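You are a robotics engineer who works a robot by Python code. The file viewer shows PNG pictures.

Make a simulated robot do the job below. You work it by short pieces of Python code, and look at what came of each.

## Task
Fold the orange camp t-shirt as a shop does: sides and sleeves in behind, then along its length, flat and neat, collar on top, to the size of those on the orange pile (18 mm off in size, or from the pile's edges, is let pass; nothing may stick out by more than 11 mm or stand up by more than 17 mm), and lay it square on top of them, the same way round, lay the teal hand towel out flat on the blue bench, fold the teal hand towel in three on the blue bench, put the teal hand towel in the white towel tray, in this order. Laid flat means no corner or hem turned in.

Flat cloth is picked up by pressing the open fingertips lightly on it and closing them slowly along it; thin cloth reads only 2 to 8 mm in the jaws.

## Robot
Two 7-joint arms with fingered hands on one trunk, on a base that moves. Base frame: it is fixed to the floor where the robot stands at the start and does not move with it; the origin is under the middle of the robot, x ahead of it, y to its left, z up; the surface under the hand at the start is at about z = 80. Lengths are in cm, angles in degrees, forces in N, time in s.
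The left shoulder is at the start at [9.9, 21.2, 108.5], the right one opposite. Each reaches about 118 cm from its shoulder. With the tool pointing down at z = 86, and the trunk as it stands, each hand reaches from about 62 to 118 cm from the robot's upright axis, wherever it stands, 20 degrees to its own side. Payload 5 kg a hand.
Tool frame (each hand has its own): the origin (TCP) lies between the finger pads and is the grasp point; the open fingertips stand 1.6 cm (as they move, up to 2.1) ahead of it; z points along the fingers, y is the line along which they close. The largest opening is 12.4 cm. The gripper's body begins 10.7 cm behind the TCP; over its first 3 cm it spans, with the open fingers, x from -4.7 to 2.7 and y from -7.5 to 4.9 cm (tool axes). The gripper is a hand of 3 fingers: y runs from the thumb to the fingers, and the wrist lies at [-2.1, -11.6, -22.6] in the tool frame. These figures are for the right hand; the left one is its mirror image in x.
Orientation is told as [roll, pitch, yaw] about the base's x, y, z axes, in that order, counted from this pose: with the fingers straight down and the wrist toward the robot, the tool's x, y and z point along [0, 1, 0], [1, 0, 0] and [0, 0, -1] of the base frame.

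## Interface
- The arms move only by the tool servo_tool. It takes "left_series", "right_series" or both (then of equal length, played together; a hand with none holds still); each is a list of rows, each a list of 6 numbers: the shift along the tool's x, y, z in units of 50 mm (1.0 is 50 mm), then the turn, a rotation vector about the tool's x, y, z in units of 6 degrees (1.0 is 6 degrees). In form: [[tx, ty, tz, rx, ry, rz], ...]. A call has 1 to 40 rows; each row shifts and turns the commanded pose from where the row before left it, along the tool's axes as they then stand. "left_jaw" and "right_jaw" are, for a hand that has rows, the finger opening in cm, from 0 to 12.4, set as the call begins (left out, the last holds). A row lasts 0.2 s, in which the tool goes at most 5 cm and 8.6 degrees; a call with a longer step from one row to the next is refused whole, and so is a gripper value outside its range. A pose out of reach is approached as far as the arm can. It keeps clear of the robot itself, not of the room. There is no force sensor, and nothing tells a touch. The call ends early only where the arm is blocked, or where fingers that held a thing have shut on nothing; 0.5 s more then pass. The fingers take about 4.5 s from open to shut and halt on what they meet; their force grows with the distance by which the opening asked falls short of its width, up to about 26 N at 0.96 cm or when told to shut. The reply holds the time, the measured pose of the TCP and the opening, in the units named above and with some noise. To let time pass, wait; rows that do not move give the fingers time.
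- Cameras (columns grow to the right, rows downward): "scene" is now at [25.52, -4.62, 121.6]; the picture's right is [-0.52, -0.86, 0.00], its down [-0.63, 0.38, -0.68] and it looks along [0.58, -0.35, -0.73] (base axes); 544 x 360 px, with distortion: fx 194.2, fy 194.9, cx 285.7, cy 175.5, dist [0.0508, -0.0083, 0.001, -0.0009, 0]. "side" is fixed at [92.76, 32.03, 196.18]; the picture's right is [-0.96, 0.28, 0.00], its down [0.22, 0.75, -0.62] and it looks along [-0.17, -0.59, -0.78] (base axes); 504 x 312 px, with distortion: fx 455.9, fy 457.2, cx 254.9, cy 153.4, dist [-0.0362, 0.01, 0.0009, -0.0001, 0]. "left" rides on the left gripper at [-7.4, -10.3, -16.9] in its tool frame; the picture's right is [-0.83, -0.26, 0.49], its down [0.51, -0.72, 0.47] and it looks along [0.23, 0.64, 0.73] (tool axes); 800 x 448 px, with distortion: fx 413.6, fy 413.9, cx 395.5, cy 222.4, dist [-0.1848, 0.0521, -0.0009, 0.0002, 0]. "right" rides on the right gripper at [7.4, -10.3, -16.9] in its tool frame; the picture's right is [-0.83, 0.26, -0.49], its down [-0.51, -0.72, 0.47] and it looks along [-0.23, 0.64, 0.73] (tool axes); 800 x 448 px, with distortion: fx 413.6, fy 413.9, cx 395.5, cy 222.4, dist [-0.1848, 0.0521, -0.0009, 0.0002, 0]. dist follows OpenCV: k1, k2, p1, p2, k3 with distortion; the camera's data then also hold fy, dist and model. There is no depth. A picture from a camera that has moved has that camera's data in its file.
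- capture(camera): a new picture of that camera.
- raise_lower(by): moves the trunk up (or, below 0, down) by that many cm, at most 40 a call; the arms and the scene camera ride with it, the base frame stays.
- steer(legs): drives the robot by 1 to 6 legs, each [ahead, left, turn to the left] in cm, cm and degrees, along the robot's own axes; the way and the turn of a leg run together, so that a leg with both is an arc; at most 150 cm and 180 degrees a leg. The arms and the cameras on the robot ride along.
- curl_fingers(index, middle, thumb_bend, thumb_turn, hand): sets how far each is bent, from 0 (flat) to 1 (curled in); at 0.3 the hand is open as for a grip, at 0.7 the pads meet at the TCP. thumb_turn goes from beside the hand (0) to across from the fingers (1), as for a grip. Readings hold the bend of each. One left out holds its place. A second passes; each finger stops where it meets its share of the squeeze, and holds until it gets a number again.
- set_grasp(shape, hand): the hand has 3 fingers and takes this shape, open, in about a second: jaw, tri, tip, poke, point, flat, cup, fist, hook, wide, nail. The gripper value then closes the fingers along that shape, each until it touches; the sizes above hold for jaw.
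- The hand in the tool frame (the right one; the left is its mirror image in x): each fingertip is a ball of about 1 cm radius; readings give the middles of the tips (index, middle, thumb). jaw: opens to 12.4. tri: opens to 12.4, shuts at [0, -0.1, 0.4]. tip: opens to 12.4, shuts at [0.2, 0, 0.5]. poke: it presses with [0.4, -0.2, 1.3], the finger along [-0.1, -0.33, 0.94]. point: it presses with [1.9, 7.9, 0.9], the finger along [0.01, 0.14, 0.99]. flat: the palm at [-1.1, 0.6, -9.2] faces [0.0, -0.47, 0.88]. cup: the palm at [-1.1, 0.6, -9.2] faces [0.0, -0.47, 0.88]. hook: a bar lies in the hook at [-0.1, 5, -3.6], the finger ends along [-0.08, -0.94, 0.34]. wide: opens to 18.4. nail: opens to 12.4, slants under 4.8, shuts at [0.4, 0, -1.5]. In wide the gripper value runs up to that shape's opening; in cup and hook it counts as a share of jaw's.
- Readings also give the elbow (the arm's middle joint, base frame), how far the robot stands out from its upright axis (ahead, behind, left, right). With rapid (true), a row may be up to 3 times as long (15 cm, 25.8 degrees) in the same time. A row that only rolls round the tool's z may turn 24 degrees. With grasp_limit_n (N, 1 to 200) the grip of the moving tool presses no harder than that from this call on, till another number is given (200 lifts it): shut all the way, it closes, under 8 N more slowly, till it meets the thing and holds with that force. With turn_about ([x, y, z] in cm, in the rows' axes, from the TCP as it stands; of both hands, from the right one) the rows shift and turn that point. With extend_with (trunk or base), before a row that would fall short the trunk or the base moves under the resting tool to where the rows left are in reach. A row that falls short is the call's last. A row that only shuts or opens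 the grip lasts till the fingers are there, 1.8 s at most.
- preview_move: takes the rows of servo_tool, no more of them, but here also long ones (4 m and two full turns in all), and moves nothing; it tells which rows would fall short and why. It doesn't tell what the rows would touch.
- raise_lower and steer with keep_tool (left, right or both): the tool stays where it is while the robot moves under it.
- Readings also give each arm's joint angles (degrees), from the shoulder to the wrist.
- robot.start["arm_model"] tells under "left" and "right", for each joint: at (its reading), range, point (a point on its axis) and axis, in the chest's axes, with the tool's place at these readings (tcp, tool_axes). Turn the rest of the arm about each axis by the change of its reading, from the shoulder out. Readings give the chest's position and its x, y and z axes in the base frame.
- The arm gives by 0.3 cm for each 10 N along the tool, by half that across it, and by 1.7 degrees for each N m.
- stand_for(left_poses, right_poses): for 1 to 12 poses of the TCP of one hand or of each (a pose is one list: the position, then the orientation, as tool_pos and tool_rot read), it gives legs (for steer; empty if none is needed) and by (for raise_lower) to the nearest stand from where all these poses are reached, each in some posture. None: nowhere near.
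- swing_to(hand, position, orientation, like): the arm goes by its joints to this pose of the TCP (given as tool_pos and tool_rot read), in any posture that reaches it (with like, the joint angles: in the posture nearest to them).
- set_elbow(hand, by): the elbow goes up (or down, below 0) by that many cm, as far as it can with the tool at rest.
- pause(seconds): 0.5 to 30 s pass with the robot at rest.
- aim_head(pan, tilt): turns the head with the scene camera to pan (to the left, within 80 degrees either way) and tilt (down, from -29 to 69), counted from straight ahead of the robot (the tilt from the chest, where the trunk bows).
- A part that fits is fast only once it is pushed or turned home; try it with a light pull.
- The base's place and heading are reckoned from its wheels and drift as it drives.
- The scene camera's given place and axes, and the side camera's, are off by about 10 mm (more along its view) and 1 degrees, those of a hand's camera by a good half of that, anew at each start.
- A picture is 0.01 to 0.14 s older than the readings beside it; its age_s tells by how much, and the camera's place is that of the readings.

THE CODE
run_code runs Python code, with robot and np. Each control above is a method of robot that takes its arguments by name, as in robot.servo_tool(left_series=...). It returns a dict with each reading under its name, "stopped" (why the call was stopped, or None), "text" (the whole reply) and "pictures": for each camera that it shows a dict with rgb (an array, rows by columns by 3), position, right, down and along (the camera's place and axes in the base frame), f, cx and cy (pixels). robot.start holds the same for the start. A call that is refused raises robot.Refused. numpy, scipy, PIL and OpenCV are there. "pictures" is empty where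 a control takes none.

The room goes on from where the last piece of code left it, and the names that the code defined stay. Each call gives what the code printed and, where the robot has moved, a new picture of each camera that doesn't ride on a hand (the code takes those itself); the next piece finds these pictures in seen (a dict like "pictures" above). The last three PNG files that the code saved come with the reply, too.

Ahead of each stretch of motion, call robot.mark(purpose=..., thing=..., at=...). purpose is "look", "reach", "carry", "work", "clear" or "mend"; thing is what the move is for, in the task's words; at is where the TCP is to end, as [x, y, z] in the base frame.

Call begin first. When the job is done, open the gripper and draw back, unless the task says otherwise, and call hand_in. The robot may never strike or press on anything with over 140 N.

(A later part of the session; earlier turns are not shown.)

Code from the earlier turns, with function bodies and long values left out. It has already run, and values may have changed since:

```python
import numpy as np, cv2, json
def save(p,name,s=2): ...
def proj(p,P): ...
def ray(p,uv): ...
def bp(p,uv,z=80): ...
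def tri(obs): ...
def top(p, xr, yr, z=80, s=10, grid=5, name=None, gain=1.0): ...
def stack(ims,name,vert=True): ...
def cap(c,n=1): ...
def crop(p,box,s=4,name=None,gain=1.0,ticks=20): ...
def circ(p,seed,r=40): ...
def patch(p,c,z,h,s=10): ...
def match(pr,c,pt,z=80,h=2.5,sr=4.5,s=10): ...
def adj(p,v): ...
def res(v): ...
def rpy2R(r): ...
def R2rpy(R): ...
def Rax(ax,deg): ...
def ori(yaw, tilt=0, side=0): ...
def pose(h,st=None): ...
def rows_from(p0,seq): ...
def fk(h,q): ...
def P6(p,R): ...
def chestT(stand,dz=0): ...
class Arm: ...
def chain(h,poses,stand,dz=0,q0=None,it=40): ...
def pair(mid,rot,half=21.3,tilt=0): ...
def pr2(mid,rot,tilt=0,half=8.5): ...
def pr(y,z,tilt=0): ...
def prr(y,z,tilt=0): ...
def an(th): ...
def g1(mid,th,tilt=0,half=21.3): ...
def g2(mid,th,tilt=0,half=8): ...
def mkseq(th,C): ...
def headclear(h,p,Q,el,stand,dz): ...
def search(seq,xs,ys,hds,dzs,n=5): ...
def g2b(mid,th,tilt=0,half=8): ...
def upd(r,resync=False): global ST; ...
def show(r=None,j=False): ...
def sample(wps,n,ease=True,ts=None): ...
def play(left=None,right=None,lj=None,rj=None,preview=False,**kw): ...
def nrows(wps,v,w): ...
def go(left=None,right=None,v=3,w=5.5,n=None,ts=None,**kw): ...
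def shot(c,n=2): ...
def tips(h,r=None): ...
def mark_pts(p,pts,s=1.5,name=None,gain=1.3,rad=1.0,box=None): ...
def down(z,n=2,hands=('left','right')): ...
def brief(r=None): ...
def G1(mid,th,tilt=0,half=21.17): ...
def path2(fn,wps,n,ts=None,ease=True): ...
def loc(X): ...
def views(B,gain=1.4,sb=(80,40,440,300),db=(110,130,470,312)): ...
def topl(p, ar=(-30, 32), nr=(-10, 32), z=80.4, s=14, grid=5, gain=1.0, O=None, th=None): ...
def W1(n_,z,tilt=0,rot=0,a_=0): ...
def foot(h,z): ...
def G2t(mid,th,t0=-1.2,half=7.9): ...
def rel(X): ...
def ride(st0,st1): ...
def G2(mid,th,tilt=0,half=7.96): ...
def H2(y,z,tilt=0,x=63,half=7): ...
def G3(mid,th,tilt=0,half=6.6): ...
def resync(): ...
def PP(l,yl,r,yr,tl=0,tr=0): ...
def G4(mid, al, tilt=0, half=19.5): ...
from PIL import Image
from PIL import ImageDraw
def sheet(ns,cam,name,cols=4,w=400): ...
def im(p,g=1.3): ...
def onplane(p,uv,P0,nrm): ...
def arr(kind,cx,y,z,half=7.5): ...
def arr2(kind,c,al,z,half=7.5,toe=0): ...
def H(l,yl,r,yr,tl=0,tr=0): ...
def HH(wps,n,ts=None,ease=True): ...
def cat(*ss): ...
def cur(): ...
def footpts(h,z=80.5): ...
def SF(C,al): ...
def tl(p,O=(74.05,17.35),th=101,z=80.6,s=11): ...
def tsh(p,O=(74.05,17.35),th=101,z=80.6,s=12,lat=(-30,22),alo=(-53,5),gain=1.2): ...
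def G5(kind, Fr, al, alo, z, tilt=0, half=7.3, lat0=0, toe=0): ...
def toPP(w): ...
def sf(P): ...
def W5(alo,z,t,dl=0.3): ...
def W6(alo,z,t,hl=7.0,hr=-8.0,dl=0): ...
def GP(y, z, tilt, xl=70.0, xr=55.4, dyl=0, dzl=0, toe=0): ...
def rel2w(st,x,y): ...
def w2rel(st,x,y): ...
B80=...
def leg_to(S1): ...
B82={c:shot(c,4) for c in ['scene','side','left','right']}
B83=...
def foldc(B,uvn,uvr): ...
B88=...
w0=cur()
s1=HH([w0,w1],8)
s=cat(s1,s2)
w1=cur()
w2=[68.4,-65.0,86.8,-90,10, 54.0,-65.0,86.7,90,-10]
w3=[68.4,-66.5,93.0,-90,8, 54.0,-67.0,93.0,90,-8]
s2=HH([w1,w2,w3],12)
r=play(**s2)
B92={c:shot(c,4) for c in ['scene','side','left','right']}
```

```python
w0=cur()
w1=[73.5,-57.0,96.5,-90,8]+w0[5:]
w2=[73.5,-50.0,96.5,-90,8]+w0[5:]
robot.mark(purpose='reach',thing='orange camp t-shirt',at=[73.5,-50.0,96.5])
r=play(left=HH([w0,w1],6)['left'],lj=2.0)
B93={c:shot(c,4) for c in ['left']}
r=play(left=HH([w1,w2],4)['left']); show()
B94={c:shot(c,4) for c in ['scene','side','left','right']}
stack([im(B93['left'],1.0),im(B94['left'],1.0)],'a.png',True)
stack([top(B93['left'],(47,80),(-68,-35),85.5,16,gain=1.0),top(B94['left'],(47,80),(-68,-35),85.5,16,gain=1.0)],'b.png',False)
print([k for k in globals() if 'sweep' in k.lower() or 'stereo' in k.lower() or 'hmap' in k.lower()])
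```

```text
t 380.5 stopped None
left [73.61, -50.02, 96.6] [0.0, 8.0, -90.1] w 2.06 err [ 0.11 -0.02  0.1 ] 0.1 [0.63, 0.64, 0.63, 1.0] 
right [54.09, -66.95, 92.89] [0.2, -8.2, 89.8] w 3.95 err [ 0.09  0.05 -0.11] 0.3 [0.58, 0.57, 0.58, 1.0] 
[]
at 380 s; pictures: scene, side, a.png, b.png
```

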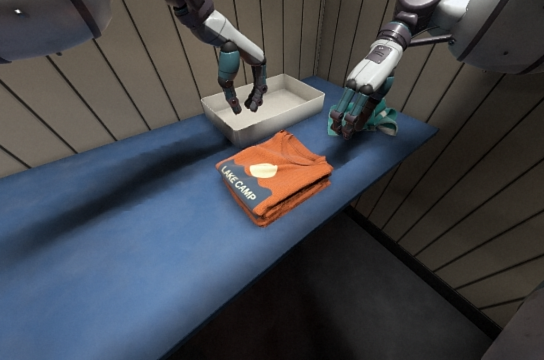

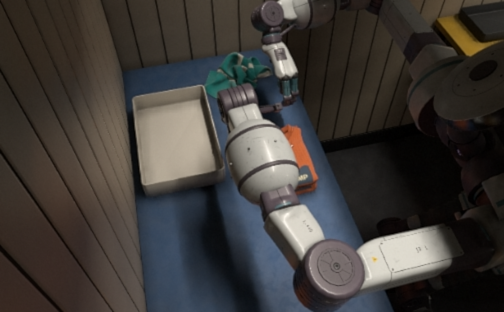

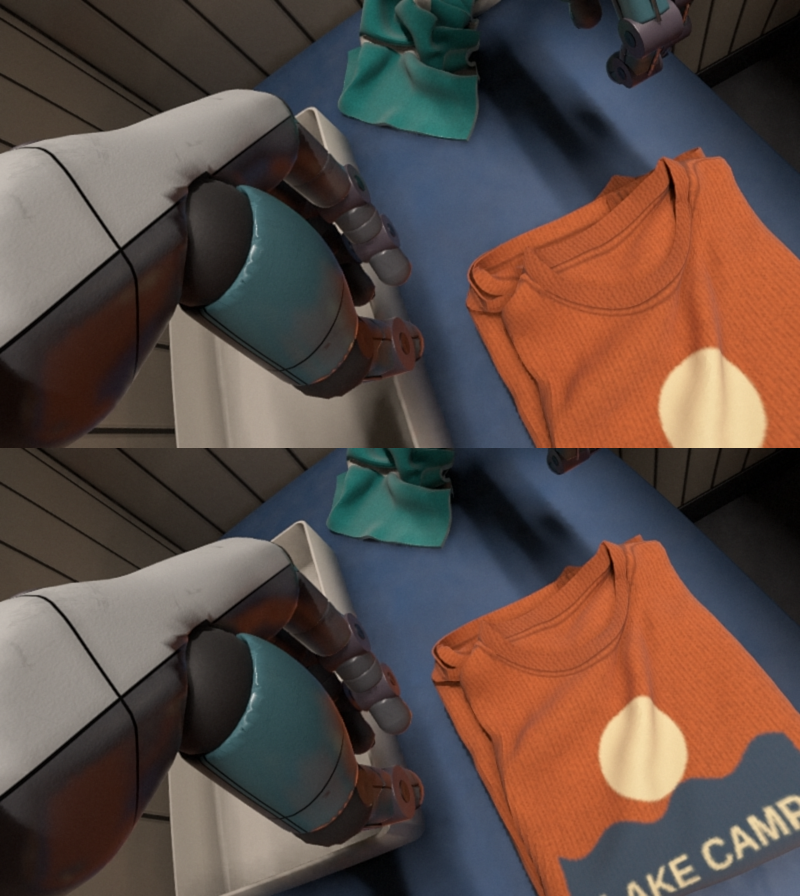

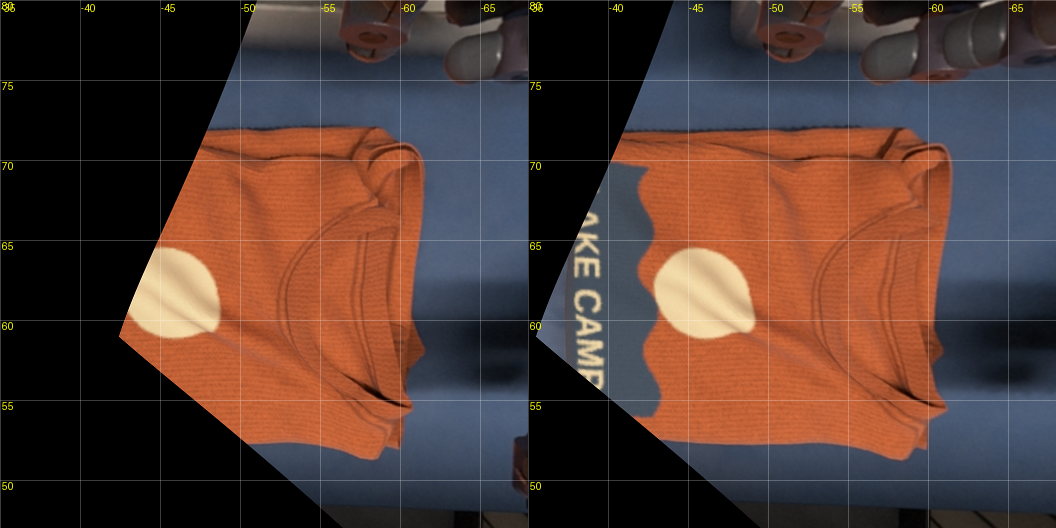

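```python
import matplotlib
def hmap(ps,xr,yr,zs,s=16,win=0.55,hp=0.35):
    xs=np.arange(xr[1],xr[0],-1/s); ys=np.arange(yr[1],yr[0],-1/s); Y,X=np.meshgrid(ys,xs)
    gs=[np.log(p['rgb'].astype(np.float32).sum(2)+10) for p in ps]
    C=[]
    for z in zs:
        P=np.stack([X,Y,np.full_like(X,z)],-1); W=[];M=[]
        for p,g in zip(ps,gs):
            uv=proj(p,P).astype(np.float32); w=cv2.remap(g,uv[...,0],uv[...,1],cv2.INTER_CUBIC,borderMode=cv2.BORDER_REPLICATE)
            M.append((uv[...,0]>2)&(uv[...,0]<g.shape[1]-3)&(uv[...,1]>2)&(uv[...,1]<g.shape[0]-3))
            w=cv2.GaussianBlur(w,(0,0),0.05*s)-cv2.GaussianBlur(w,(0,0),hp*s); W.append(w)
        G=lambda a:cv2.GaussianBlur(a,(0,0),win*s)
        c=0;k=0
        for i in range(len(W)):
            for j in range(i):
                m=(M[i]&M[j]).astype(np.float32); c=c+m*G(W[i]*W[j])/np.sqrt(G(W[i]**2)*G(W[j]**2)+1e-12); k=k+m
        C.append(c/np.maximum(k,1))
    C=np.array(C); i=C.argmax(0); return np.array(zs)[i],C.max(0),xs,ys
def showh(Hm,lo,hi,thr=0.45,step=2):
    Z,Q,xs,ys=Hm; s=1/(xs[0]-xs[1])
    I=cv2.applyColorMap(np.clip((Z-lo)/(hi-lo)*255,0,255).astype(np.uint8),cv2.COLORMAP_TURBO)[...,::-1].copy(); I[Q<thr]=40
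    I=Image.fromarray(I).resize((I.shape[1]*2,I.shape[0]*2)); D=ImageDraw.Draw(I)
    for x in np.arange(np.ceil(xs[-1])+1,xs[0],step):
        D.text((0,(xs[0]-x)*s*2-5),'%d'%x,fill='yellow')
        for y in np.arange(np.ceil(ys[-1])+1,ys[0],step):
            i,j=int((xs[0]-x)*s),int((ys[0]-y)*s)
            if Q[i,j]>=thr: D.text((j*2-8,i*2-5),'%.1f'%(Z[i,j]-80),fill='black')
    for y in np.arange(np.ceil(ys[-1])+1,ys[0],step): D.text(((ys[0]-y)*s*2-8,0),'%d'%y,fill='yellow')
    return I
Hm=hmap([B93['left'],B94['left']],(49,75),(-64,-38),np.arange(83,89.01,0.1))
showh(Hm,83.5,88).save('a.png')
print('circle',tri([(B94['scene'],(263,171)),(B94['left'],(643,299))]))
```

```text
Traceback (most recent call last):
  File "code157", line 1, in <module>
    import matplotlib
ModuleNotFoundError: No module named 'matplotlib'
at 380 s; pictures: none, as the robot has not moved
```

```python
def hmap(ps,xr,yr,zs,s=16,win=0.55,hp=0.35):
    xs=np.arange(xr[1],xr[0],-1/s); ys=np.arange(yr[1],yr[0],-1/s); Y,X=np.meshgrid(ys,xs)
    gs=[np.log(p['rgb'].astype(np.float32).sum(2)+10) for p in ps]
    C=[]
    for z in zs:
        P=np.stack([X,Y,np.full_like(X,z)],-1); W=[];M=[]
        for p,g in zip(ps,gs):
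            uv=proj(p,P).astype(np.float32); w=cv2.remap(g,uv[...,0],uv[...,1],cv2.INTER_CUBIC,borderMode=cv2.BORDER_REPLICATE)
            M.append((uv[...,0]>2)&(uv[...,0]<g.shape[1]-3)&(uv[...,1]>2)&(uv[...,1]<g.shape[0]-3))
            w=cv2.GaussianBlur(w,(0,0),0.05*s)-cv2.GaussianBlur(w,(0,0),hp*s); W.append(w)
        G=lambda a:cv2.GaussianBlur(a,(0,0),win*s)
        c=0;k=0
        for i in range(len(W)):
            for j in range(i):
                m=(M[i]&M[j]).astype(np.float32); c=c+m*G(W[i]*W[j])/np.sqrt(G(W[i]**2)*G(W[j]**2)+1e-12); k=k+m
        C.append(c/np.maximum(k,1))
    C=np.array(C); i=C.argmax(0); return np.array(zs)[i],C.max(0),xs,ys
def showh(Hm,lo,hi,thr=0.45,step=2):
    Z,Q,xs,ys=Hm; s=1/(xs[0]-xs[1])
    I=cv2.applyColorMap(np.clip((Z-lo)/(hi-lo)*255,0,255).astype(np.uint8),cv2.COLORMAP_TURBO)[...,::-1].copy(); I[Q<thr]=40
    I=Image.fromarray(I).resize((I.shape[1]*2,I.shape[0]*2)); D=ImageDraw.Draw(I)
    for x in np.arange(np.ceil(xs[-1])+1,xs[0],step):
        D.text((0,(xs[0]-x)*s*2-5),'%d'%x,fill='yellow')
        for y in np.arange(np.ceil(ys[-1])+1,ys[0],step):
            i,j=int((xs[0]-x)*s),int((ys[0]-y)*s)
            if Q[i,j]>=thr: D.text((j*2-8,i*2-5),'%.1f'%(Z[i,j]-80),fill='black')
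    for y in np.arange(np.ceil(ys[-1])+1,ys[0],step): D.text(((ys[0]-y)*s*2-8,0),'%d'%y,fill='yellow')
    return I
Hm=hmap([B93['left'],B94['left']],(49,75),(-64,-38),np.arange(83,89.01,0.1))
showh(Hm,83.5,88).save('a.png')
print('circle',tri([(B94['scene'],(263,171)),(B94['left'],(643,299))]))
```

```text
circle (array([ 61.64694344, -45.80228772,  86.49199934]), [0.18, 0.18])
at 380 s; pictures: a.png
```

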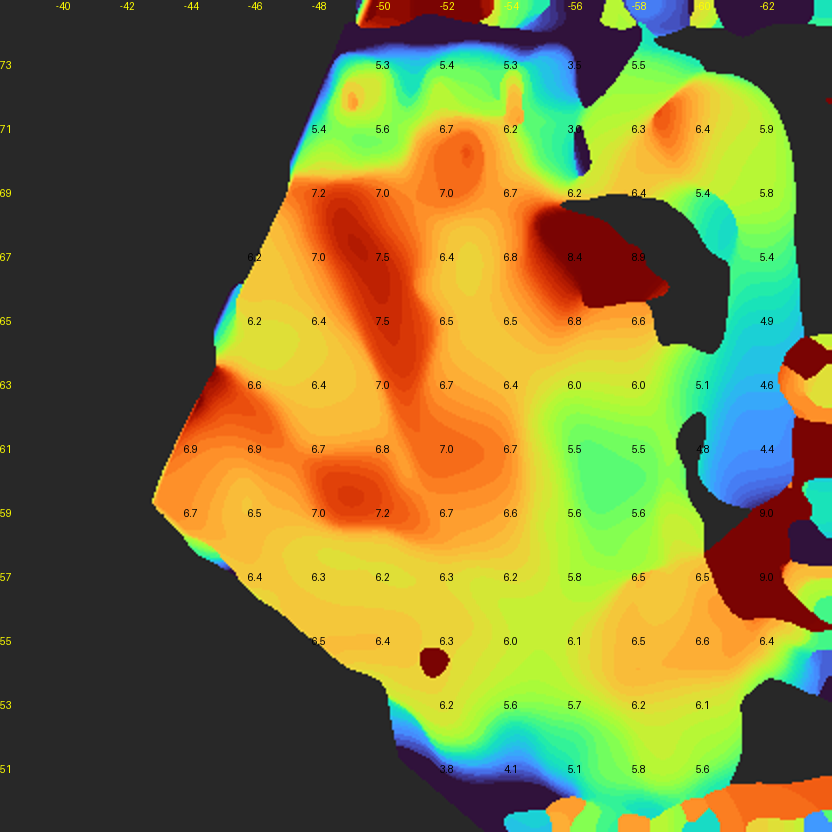

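```python
crop(B93['left'],(450,190,630,370),6,'a.png',1.0)
crop(B94['left'],(415,120,595,300),6,'b.png',1.0)
crop(B94['scene'],(245,120,315,175),14,'c.png',0.9,ticks=10)
print('pile tip',tri([(B93['left'],(612,175)),(B94['left'],(568,117))]))
print('near tip',tri([(B93['left'],(665,157)),(B94['left'],(605,93))]),tri([(B94['scene'],(324,156.5)),(B94['left'],(605,93))]))
```

```text
pile tip (array([ 57.11728215, -63.00048316,  82.28873361]), [0.12, 0.12])
near tip (array([ 54.96509488, -60.03065763,  87.00657065]), [0.01, 0.01]) (array([ 55.08963883, -59.81308849,  87.19079719]), [0.08, 0.08])
at 380 s; pictures: a.png, b.png, c.png
```

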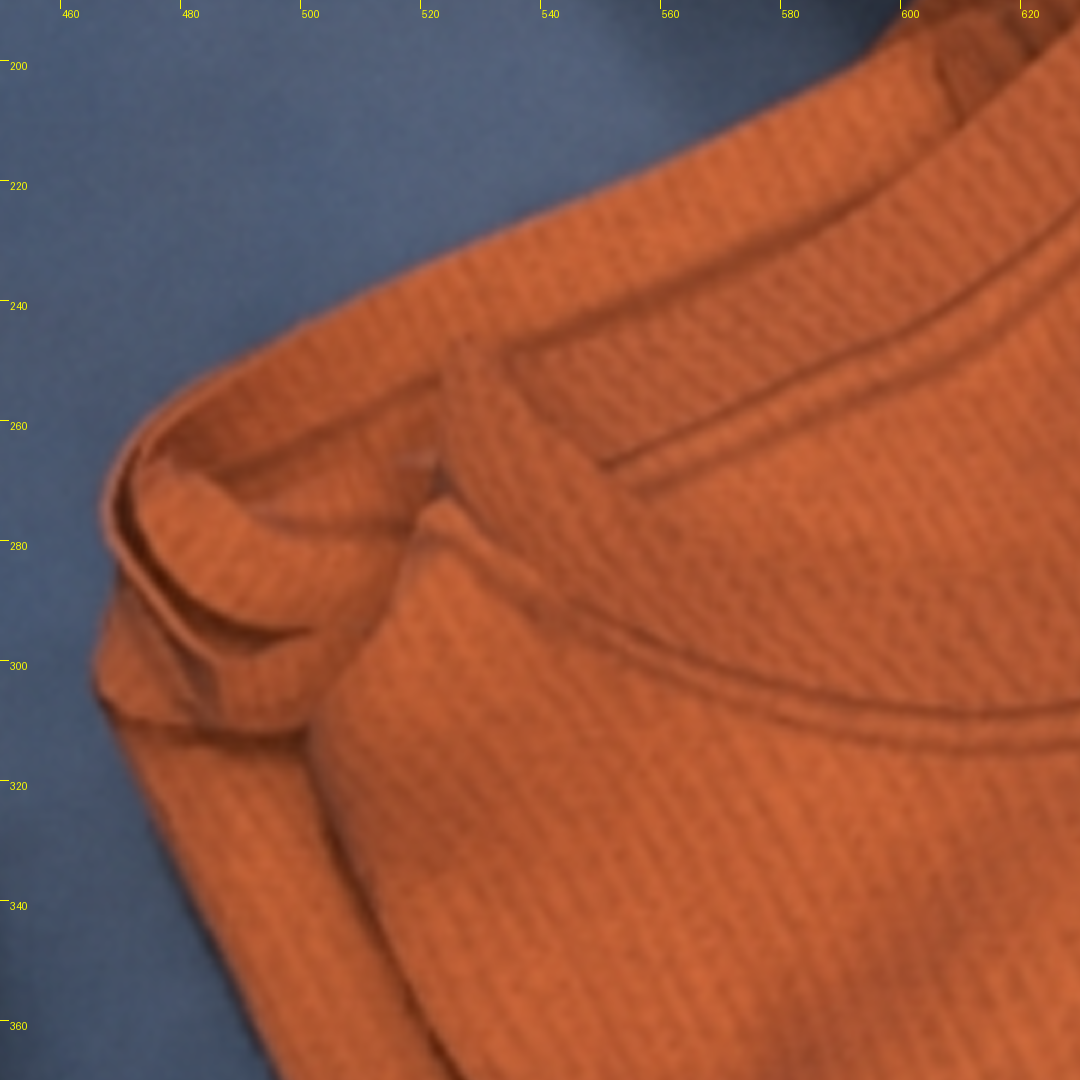

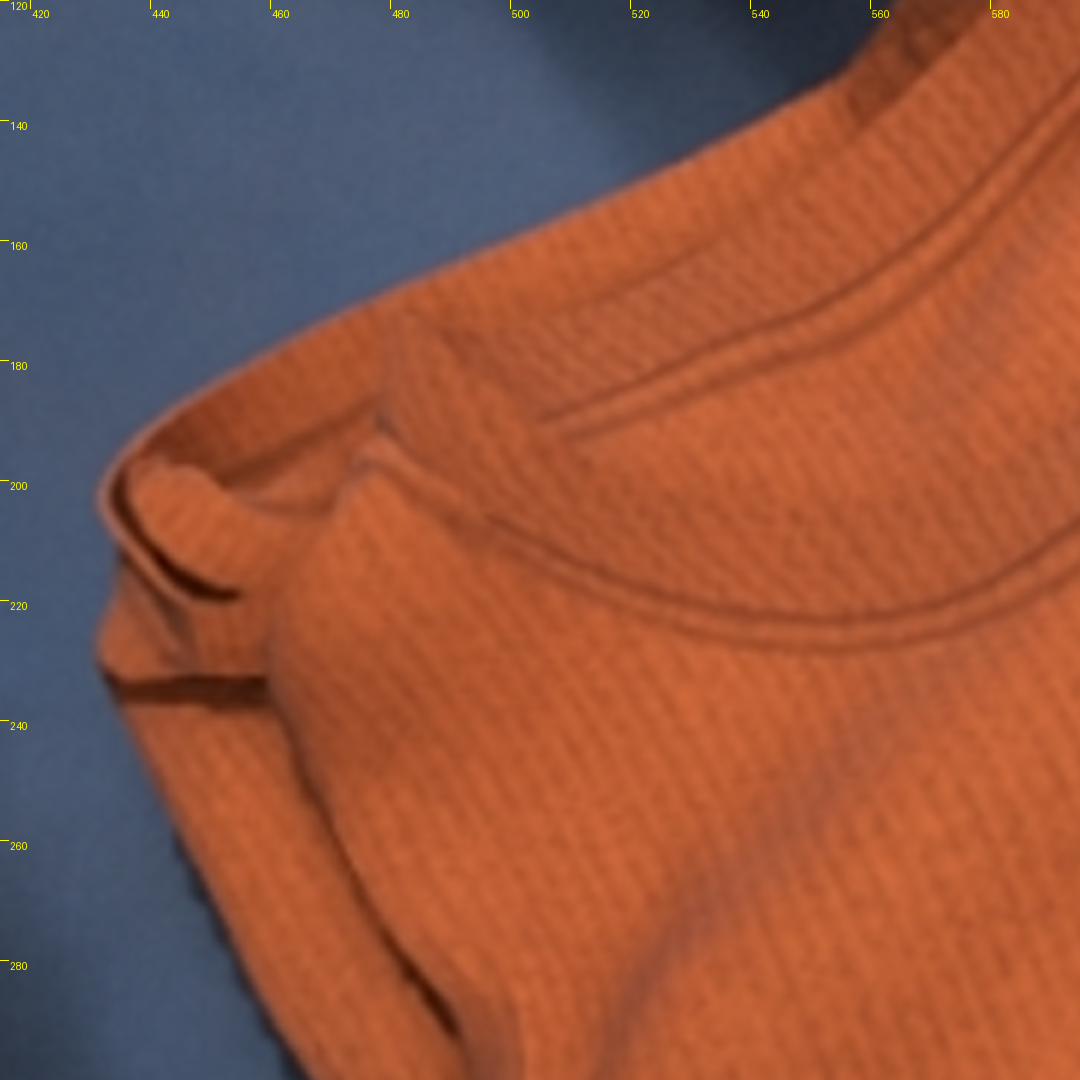

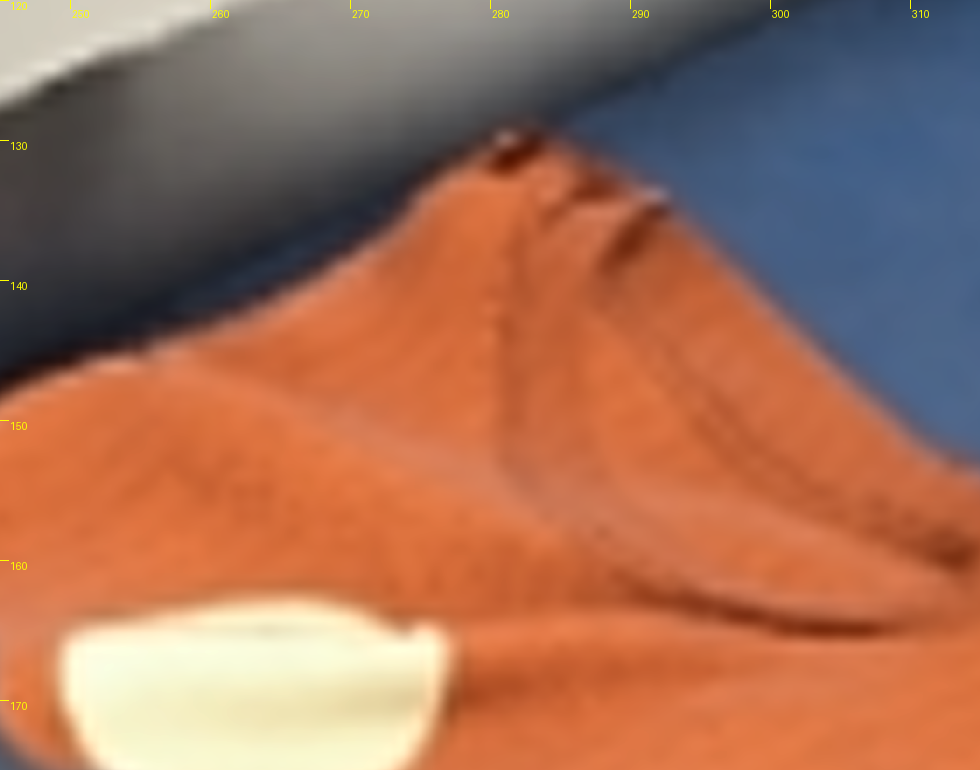

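```python
L3,L4,Sc=B93['left'],B94['left'],B94['scene']
for nm,a_,b_,c_ in [('tip2',(526,247),(481,170),(292,134)),('peak',(523,273),(478,193),(283,133)),('loop',(468,272),(431,202),(282,129.5)),('hemcorner',(465,302),(431,228),None),('inner loop',(478,267),(441,197),None),('loop end',(501,295),(455,219),None),('sh edge',(501,312),(460,233),None),('collar x',(550,267),(505,190),(288,141)),('band',(486,300),(447,221),None)]:
    o=[(L3,a_),(L4,b_)]
    print(nm,tri(o)[0].round(1),tri(o)[1], (tri(o+[(Sc,c_)])[0].round(1),tri(o+[(Sc,c_)])[1]) if c_ else '')
print(L3['position'],L4['position'])
```

```text
tip2 [ 66.2 -59.1  88.5] [0.05, 0.05] (array([ 66.2, -59.1,  88.3]), [0.04, 0.1, 0.1])
peak [ 67.2 -57.8  88.1] [0.03, 0.03] (array([ 67.2, -57.2,  89. ]), [0.29, 0.12, 0.36])
loop [ 70.8 -60.6  86.1] [0.08, 0.08] (array([ 70.7, -59.8,  87.1]), [0.34, 0.06, 0.4])
hemcorner [ 72.  -58.9  85.3] [0.04, 0.04] 
inner loop [ 70.  -60.6  85.9] [0.03, 0.03] 
loop end [ 69.5 -57.5  87. ] [0.2, 0.2] 
sh edge [ 69.9 -56.7  86.1] [0.02, 0.02] 
collar x [ 65.4 -57.7  86.4] [0.07, 0.07] (array([ 65.5, -57.3,  87.3]), [0.2, 0.13, 0.23])
band [ 70.3 -57.7  87. ] [0.02, 0.02] 
[ 66.28206369 -49.07663737 114.43265824] [ 66.28221333 -42.1465319  114.44266742]
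at 380 s; pictures: none, as the robot has not moved
```

```python
def LW(wl): 
    w0=cur(); return [w0]+[list(w)+w0[5:] for w in wl]
def RW(wr): 
    w0=cur(); return [w0]+[w0[:5]+list(w) for w in wr]
W=LW([[67.4,-49.0,90.5,-90,15],[67.3,-51.3,87.7,-90,15],[68.0,-56.0,87.6,-90,15],[69.0,-61.0,87.5,-90,15],[69.5,-63.5,90.5,-90,14],[73.5,-57.0,96.5,-90,8]])
s=HH(W,26,ts=[0,5,8,13,18,21,26],ease=False)
r=play(left=s['left'],preview=True)
if r['text'].startswith('every row'):
    robot.mark(purpose='work',thing='orange camp t-shirt',at=[69.0,-61.0,87.5])
    r=play(left=s['left']); show()
    B95={c:shot(c,4) for c in ['scene','side','left','right']}
    stack([crop(B93['left'],(450,130,790,448),1.6),crop(B95['left'],(450,130,790,448),1.6)],'a.png',False)
    stack([crop(B94['scene'],(210,120,340,235),4.2,gain=.9),crop(B95['scene'],(210,120,340,235),4.2,gain=.9)],'c.png',False)
```

```text
every row is in reach
left fingertips at the last pose, as now bent (base frame): [[72.7, -58.8, 95.8], [75.2, -58.9, 95.8], [73.6, -54.9, 96.6]]
t 386.3 stopped None
left [73.57, -57.1, 96.51] [0.0, 7.9, -90.2] w 2.1 err [ 0.07 -0.1   0.01] 0.2 [0.63, 0.64, 0.63, 1.0] 
right [54.06, -67.06, 92.83] [0.2, -8.2, 89.8] w 3.95 err [ 0.06 -0.06 -0.17] 0.3 [0.58, 0.57, 0.58, 1.0]
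at 386 s; pictures: scene, side, a.png, c.png
```

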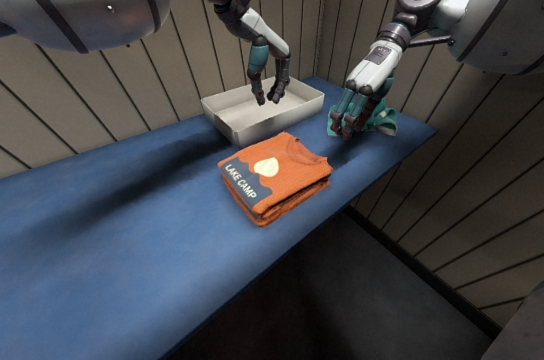

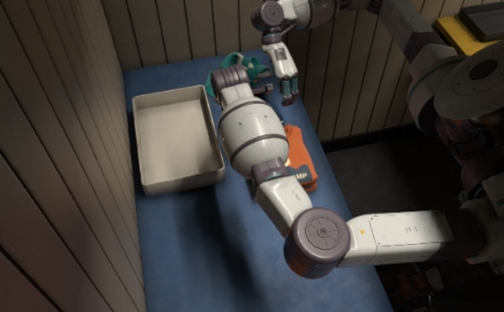

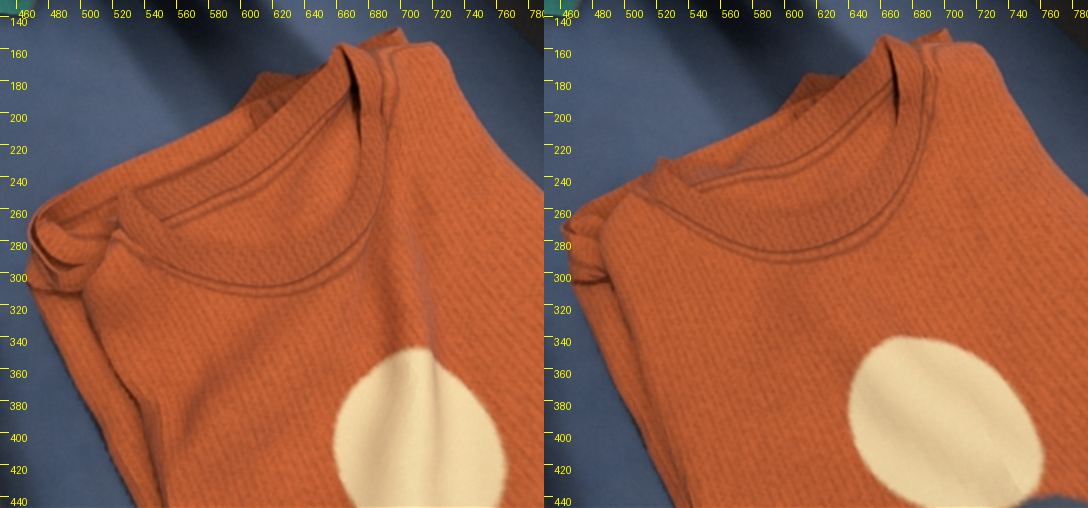

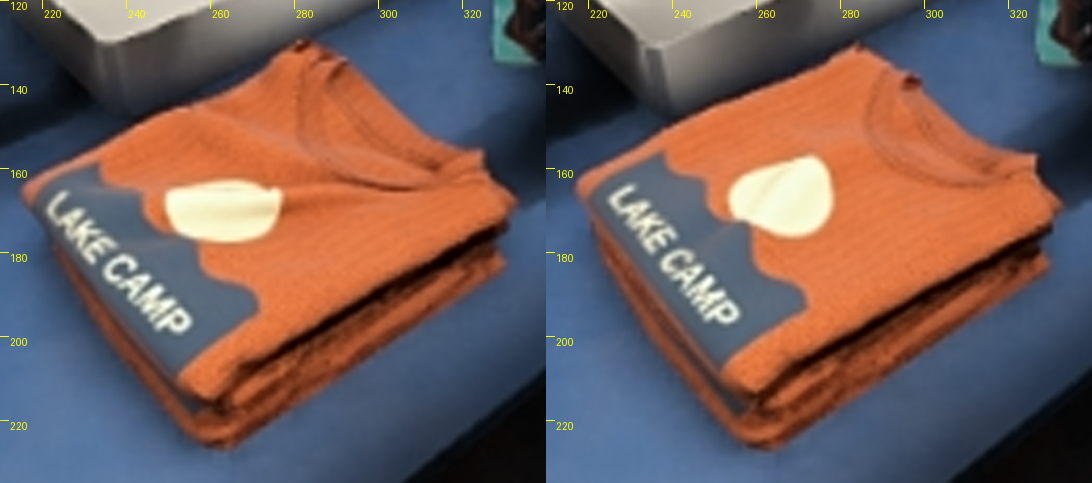

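```python
robot.mark(purpose='clear',thing='orange camp t-shirt',at=[73.5,-43.0,97.0])
r=play(left=HH(LW([[73.5,-50.0,96.5,-90,8]]),3)['left'])
B96={c:shot(c,4) for c in ['left']}
r=play(left=HH(LW([[73.5,-43.0,96.5,-90,8]]),3)['left'])
B97={c:shot(c,4) for c in ['scene','side','left','right']}
Hm=hmap([B95['left'],B96['left'],B97['left']],(49,75),(-64,-36),np.arange(83,89.01,0.1))
showh(Hm,83.5,88).save('a.png')
stack([top(B96['left'],(48,78),(-66,-34),86,16,gain=1.0),top(B97['left'],(48,78),(-66,-34),86,16,gain=1.0)],'b.png',False)
stack([im(B96['left'],1.0),im(B97['left'],1.0)],'c.png',True)
```

```text
at 389 s; pictures: scene, side, a.png, b.png, c.png
```

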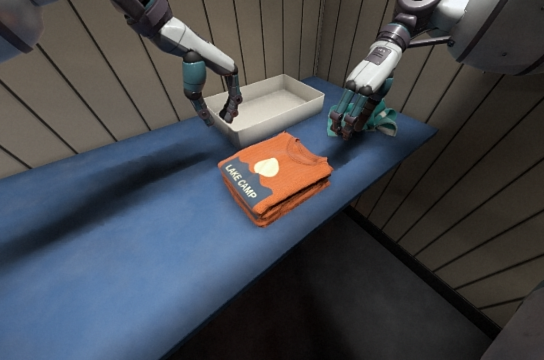

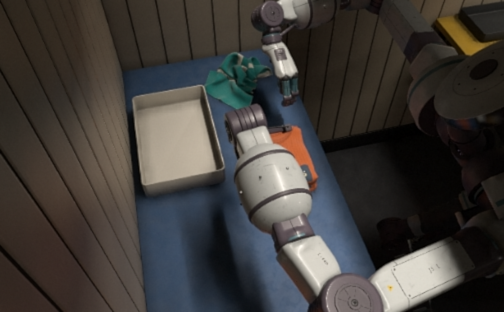

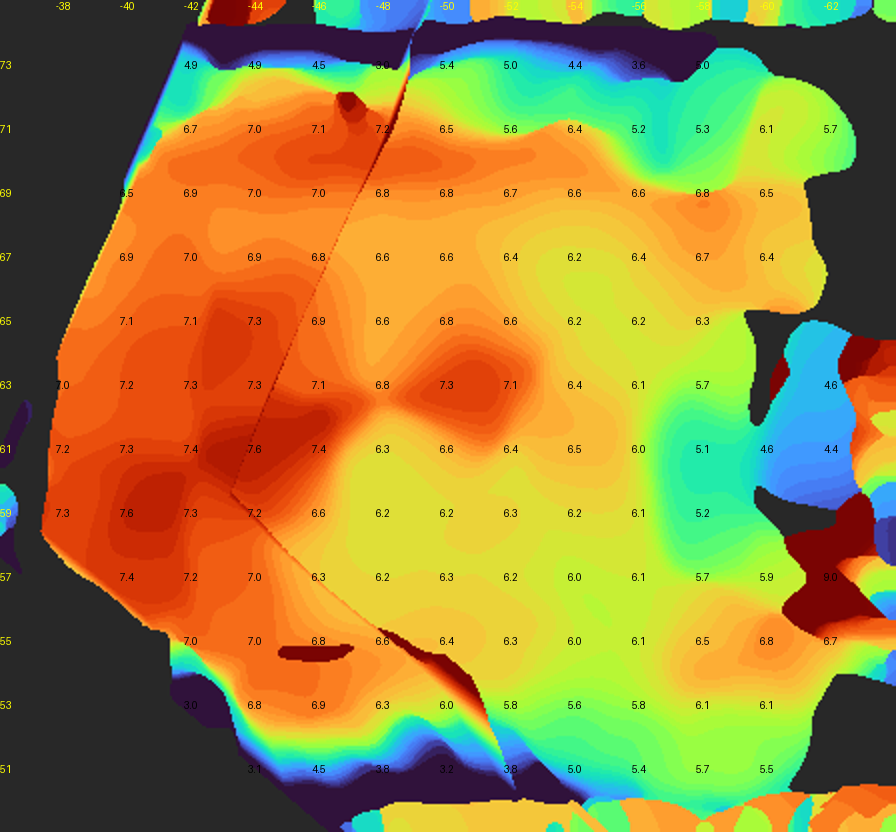

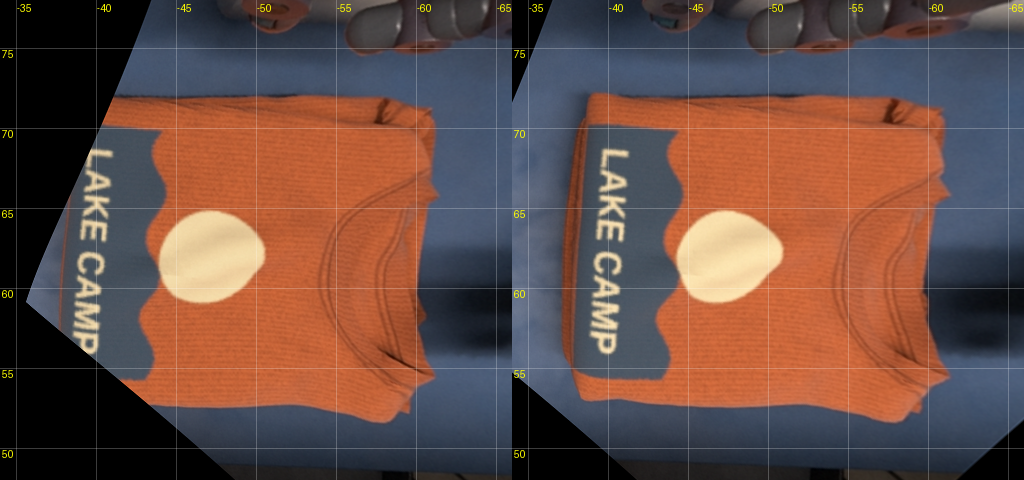

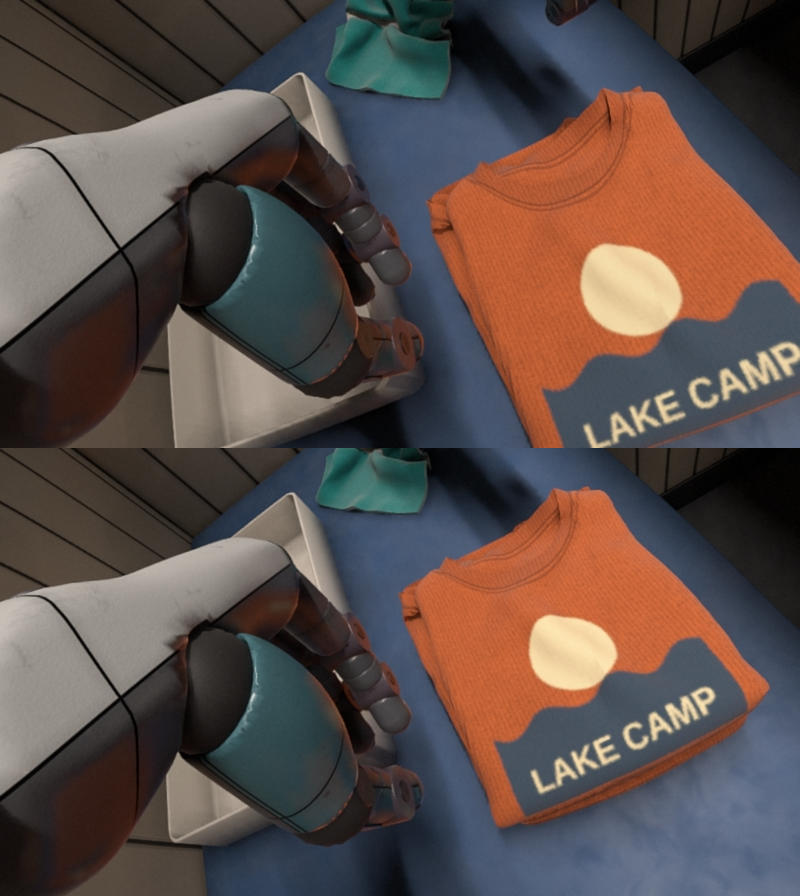

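```python
crop(B97['scene'],(210,140,300,230),11,'a.png',0.9,ticks=10)
crop(B97['left'],(470,150,790,400),3.3,'b.png',1.0)
crop(B97['right'],(300,120,480,360),4.5,'c.png',1.4)
```

```text
at 389 s; pictures: a.png, b.png, c.png
```

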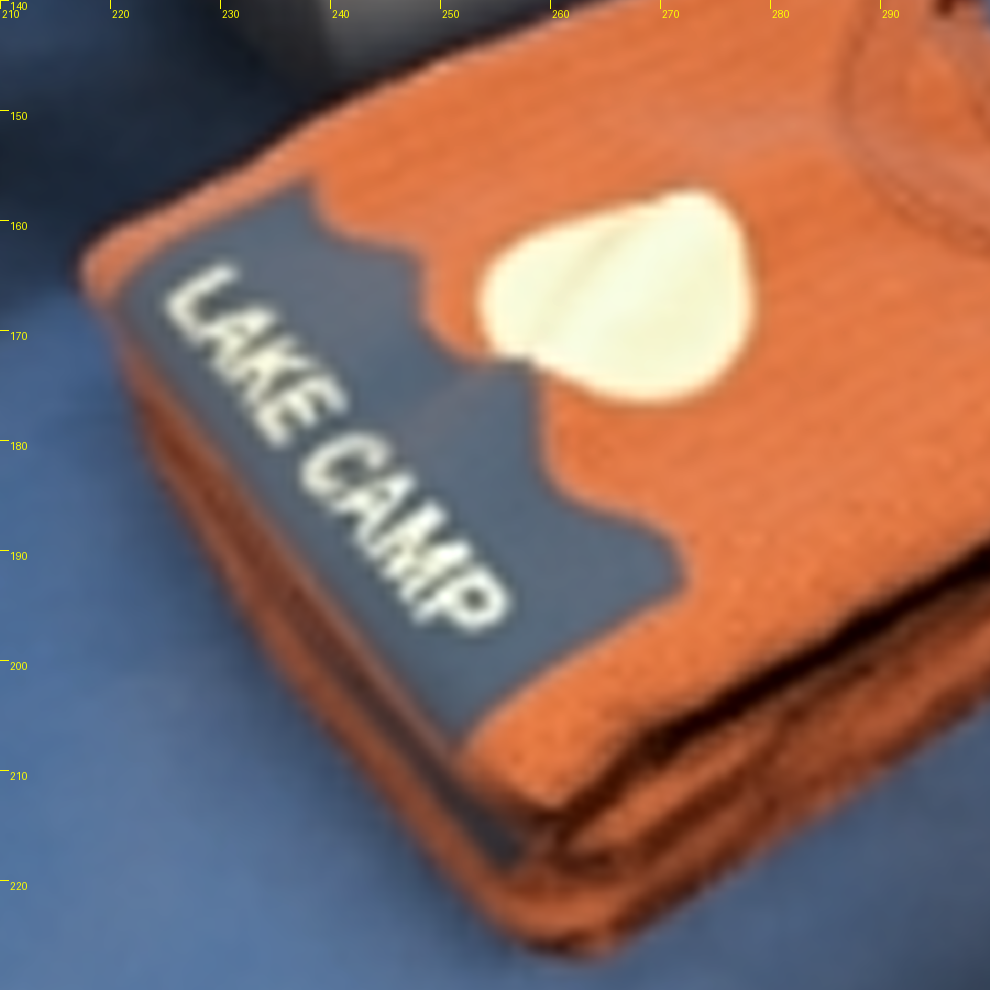

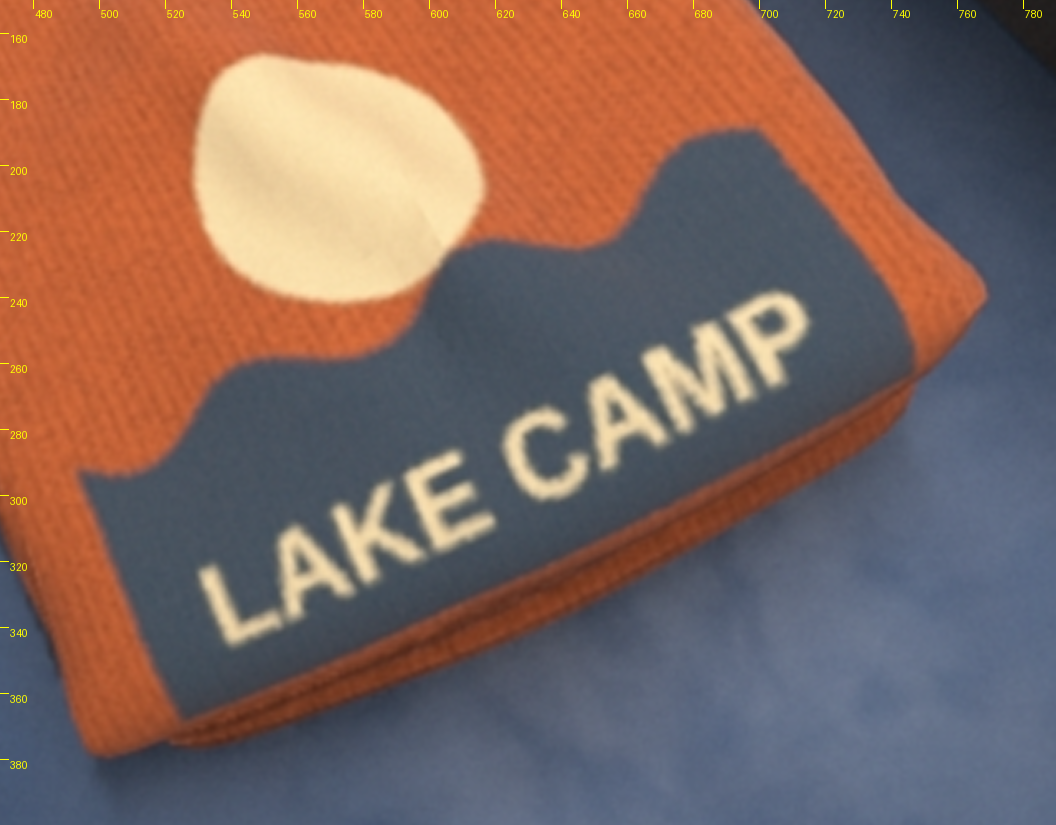

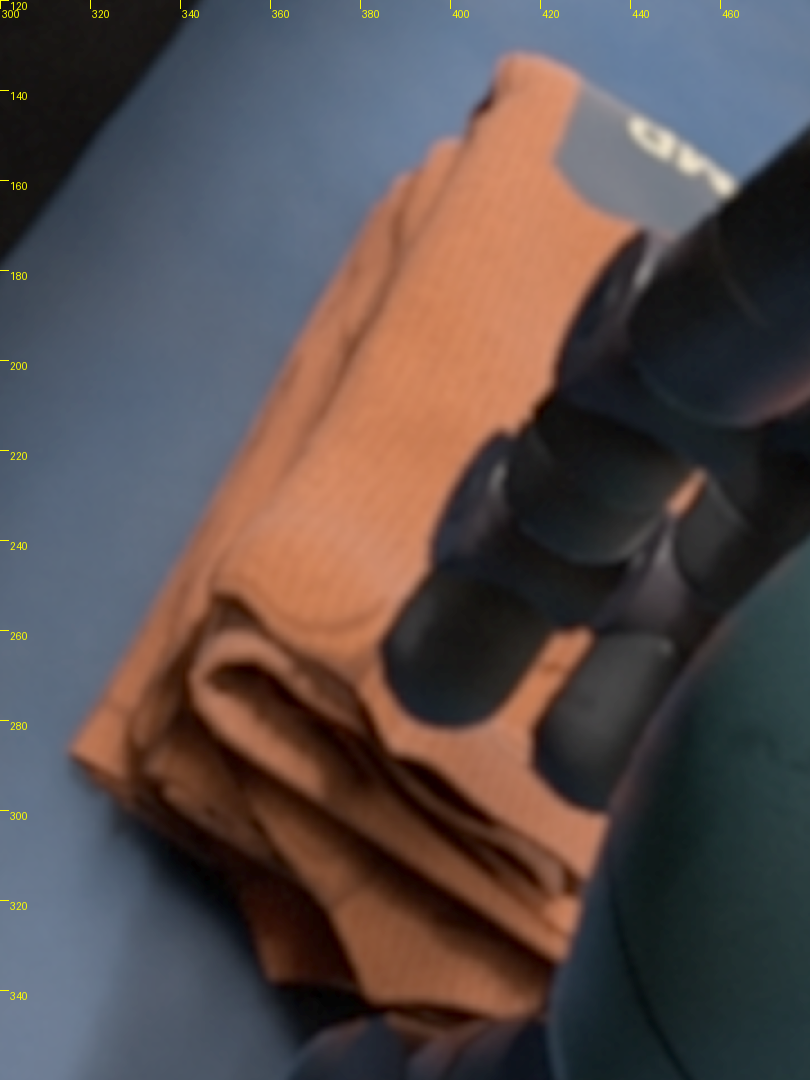

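```python
L7,Sc=B97['left'],B97['scene']
for nm,a_,b_ in [('blue far',(237.8,156),(493,292)),('L top',(230.5,164.7),(533,323)),('L foot',(225.7,167.3),(540,344)),('C',(241,182.5),(635,288)),('P',(253.3,195.2),(705,247)),('touch',(256.5,172.6),(602,229)),('circ top',(273.5,157.5),(545,167)),('blue near',(272.5,193),(699,189))]:
    P,e=tri([(Sc,a_),(L7,b_)]); print(nm,P.round(1),e)
# pile top from earlier pictures (circle centre)
def blob(p,box,thr):
    x0,y0,x1,y1=box; a=p['rgb'][y0:y1,x0:x1].astype(float); m=(a[...,1]/(a[...,0]+1)>0.72)&(a[...,0]>a[...,2]*1.1)&(a[...,0]>thr)
    nlab,lab,st,cen=cv2.connectedComponentsWithStats(m.astype(np.uint8)); k=1+st[1:,4].argmax(); return cen[k]+[x0,y0],st[k,4]
c1=blob(B88['scene'],(250,160,290,190),80); c2=blob(B82['scene'],(250,160,290,190),60); c3=blob(B80['scene'],(415,145,450,170),80); c4=blob(B80['side'],(262,150,290,180),80)
print(c1,c2,c3,c4)
print(tri([(B88['scene'],c1[0]),(B80['scene'],c3[0]),(B80['side'],c4[0])]))
print('pile tips',tri([(B83['scene'],(322,159.5)),(B83['left'],(474,101))]),tri([(B83['scene'],(296,141)),(B83['left'],(403,148))]))
```

```text
blue far [ 69.7 -44.   87. ] [0.12, 0.12]
L top [ 68.3 -40.9  86.9] [0.03, 0.03]
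L foot [ 68.6 -39.7  86.6] [0.03, 0.03]
C [ 61.8 -39.7  87. ] [0.03, 0.03]
P [ 56.9 -39.7  87.3] [0.02, 0.02]
touch [ 61.5 -43.9  87.6] [0.07, 0.07]
circ top [ 62.3 -49.5  88.3] [0.08, 0.08]
blue near [ 54.8 -43.   87.1] [0.04, 0.04]
(array([267.64194373, 174.20971867]), np.int32(391)) (array([269.73454545, 175.73818182]), np.int32(275)) (array([431.17613636, 157.34375   ]), np.int32(352)) (array([277.75      , 165.63768116]), np.int32(276))
(array([ 62.69291668, -47.73496269,  83.17758614]), [0.16, 0.22, 0.11])
pile tips (array([ 57.55424744, -62.65125227,  82.60927935]), [0.09, 0.09]) (array([ 67.88385255, -62.25608812,  83.14917987]), [0.19, 0.19])
at 389 s; pictures: none, as the robot has not moved
```

```python
robot.mark(purpose='work',thing='orange camp t-shirt',at=[61.6,-45.4,85.9])
s=HH(LW([[66,-45.0,94.0,-90,2],[61.6,-45.4,90.5,-90,-1.2]]),10)
r=play(left=s['left'],lj=7.5); show(); T=tips('left'); print(T.round(2))
dz=85.3-T[:,2].mean()
s=HH(LW([[61.6,-45.4,90.5+dz,-90,-1.2]]),7)
r=play(left=s['left']); show(); print(tips('left').round(2))
B98={c:shot(c,3) for c in ['scene','left']}
crop(B98['scene'],(210,110,340,235),7,'a.png',gain=.9); im(B98['left'],1.0).save('b.png')
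```

```text
t 391.0 stopped None
left [61.68, -45.42, 90.58] [-0.1, -1.1, -89.9] w 7.24 err [ 0.08 -0.02  0.08] 0.2 [0.46, 0.46, 0.48, 1.0] 
right [54.09, -66.96, 92.86] [0.2, -8.2, 89.8] w 3.95 err [ 0.09  0.04 -0.14] 0.3 [0.58, 0.57, 0.58, 1.0] 
[[ 60.77 -50.07  90.15]
 [ 63.3  -50.11  90.18]
 [ 61.65 -40.61  90.03]]
t 392.9 stopped None
left [61.66, -45.46, 86.33] [0.0, -1.7, -90.0] w 7.28 err [ 0.06 -0.06  0.65] 0.5 [0.46, 0.46, 0.48, 1.0] 
right [54.02, -66.96, 92.89] [0.1, -8.1, 89.8] w 3.95 err [ 0.02  0.04 -0.11] 0.2 [0.58, 0.57, 0.58, 1.0] 
[[ 60.74 -50.11  85.95]
 [ 63.27 -50.19  86.09]
 [ 61.71 -40.6   85.88]]
at 393 s; pictures: scene, side, a.png, b.png
```

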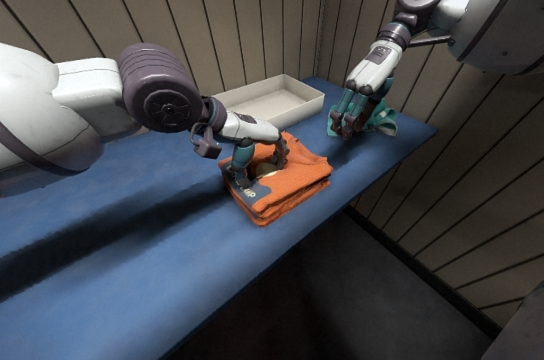

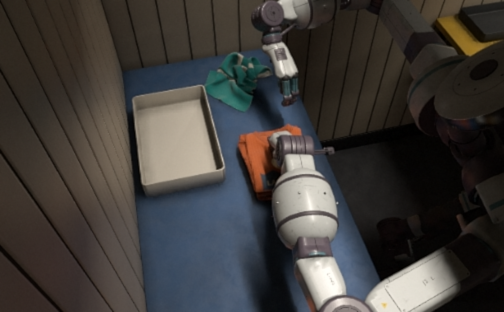

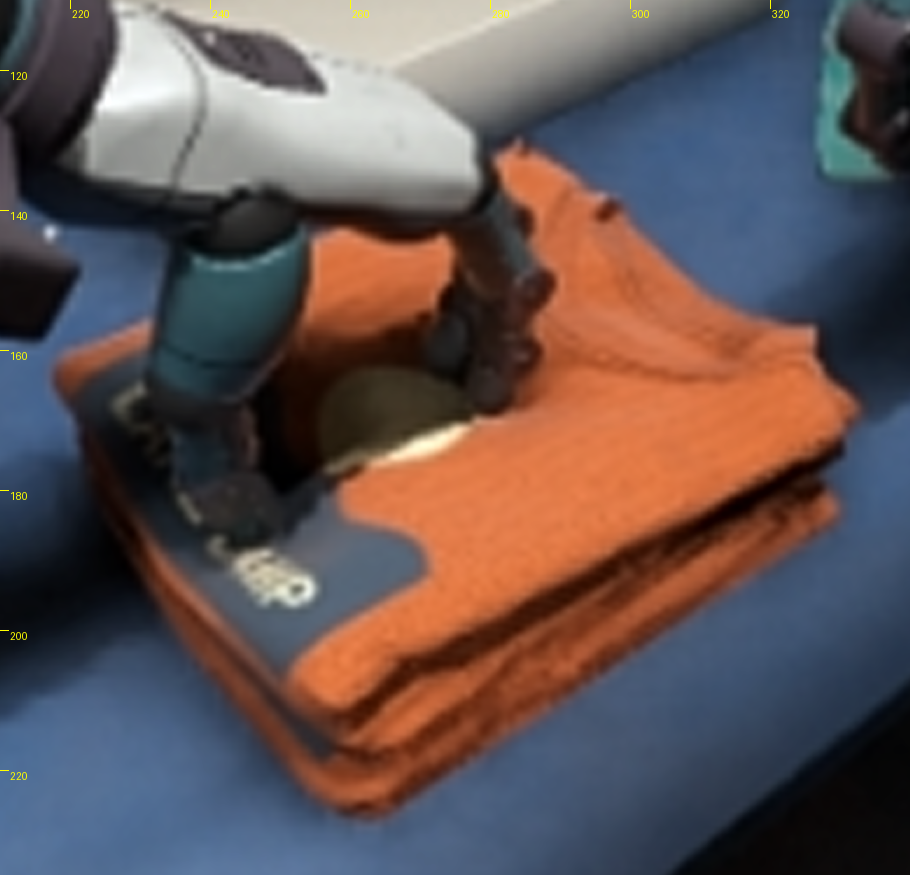

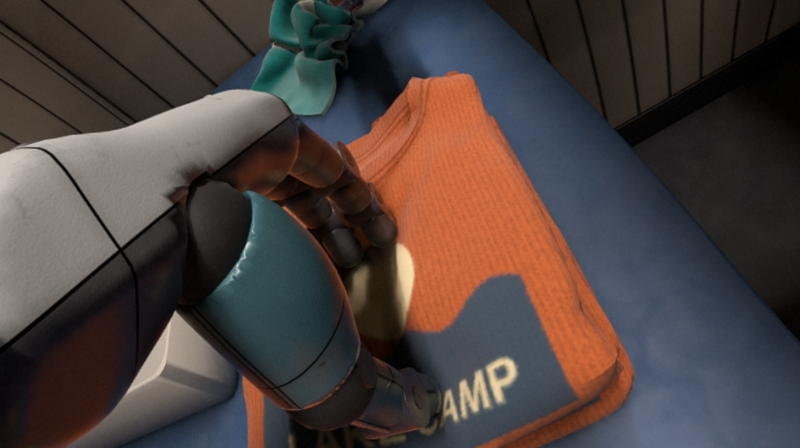

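```python
s=HH(LW([[62.0,-45.2,89.5,-90,0],[73.5,-43.0,96.5,-90,8]]),10)
r=play(left=s['left']); show()
B99={c:shot(c,4) for c in ['scene','side','left','right']}
stack([crop(B97['left'],(390,30,790,400),1.4),crop(B99['left'],(390,30,790,400),1.4)],'a.png',False)
stack([crop(B97['scene'],(210,120,340,235),4.2,gain=.9),crop(B99['scene'],(210,120,340,235),4.2,gain=.9)],'c.png',False)
```

```text
t 395.8 stopped None
left [73.6, -43.02, 96.56] [-0.2, 8.1, -90.1] w 7.49 err [ 0.1  -0.02  0.06] 0.2 [0.46, 0.46, 0.46, 0.99] 
right [54.1, -66.99, 92.85] [0.2, -8.2, 89.8] w 3.95 err [ 0.1   0.01 -0.15] 0.3 [0.58, 0.57, 0.58, 1.0]
at 396 s; pictures: scene, side, a.png, c.png
```

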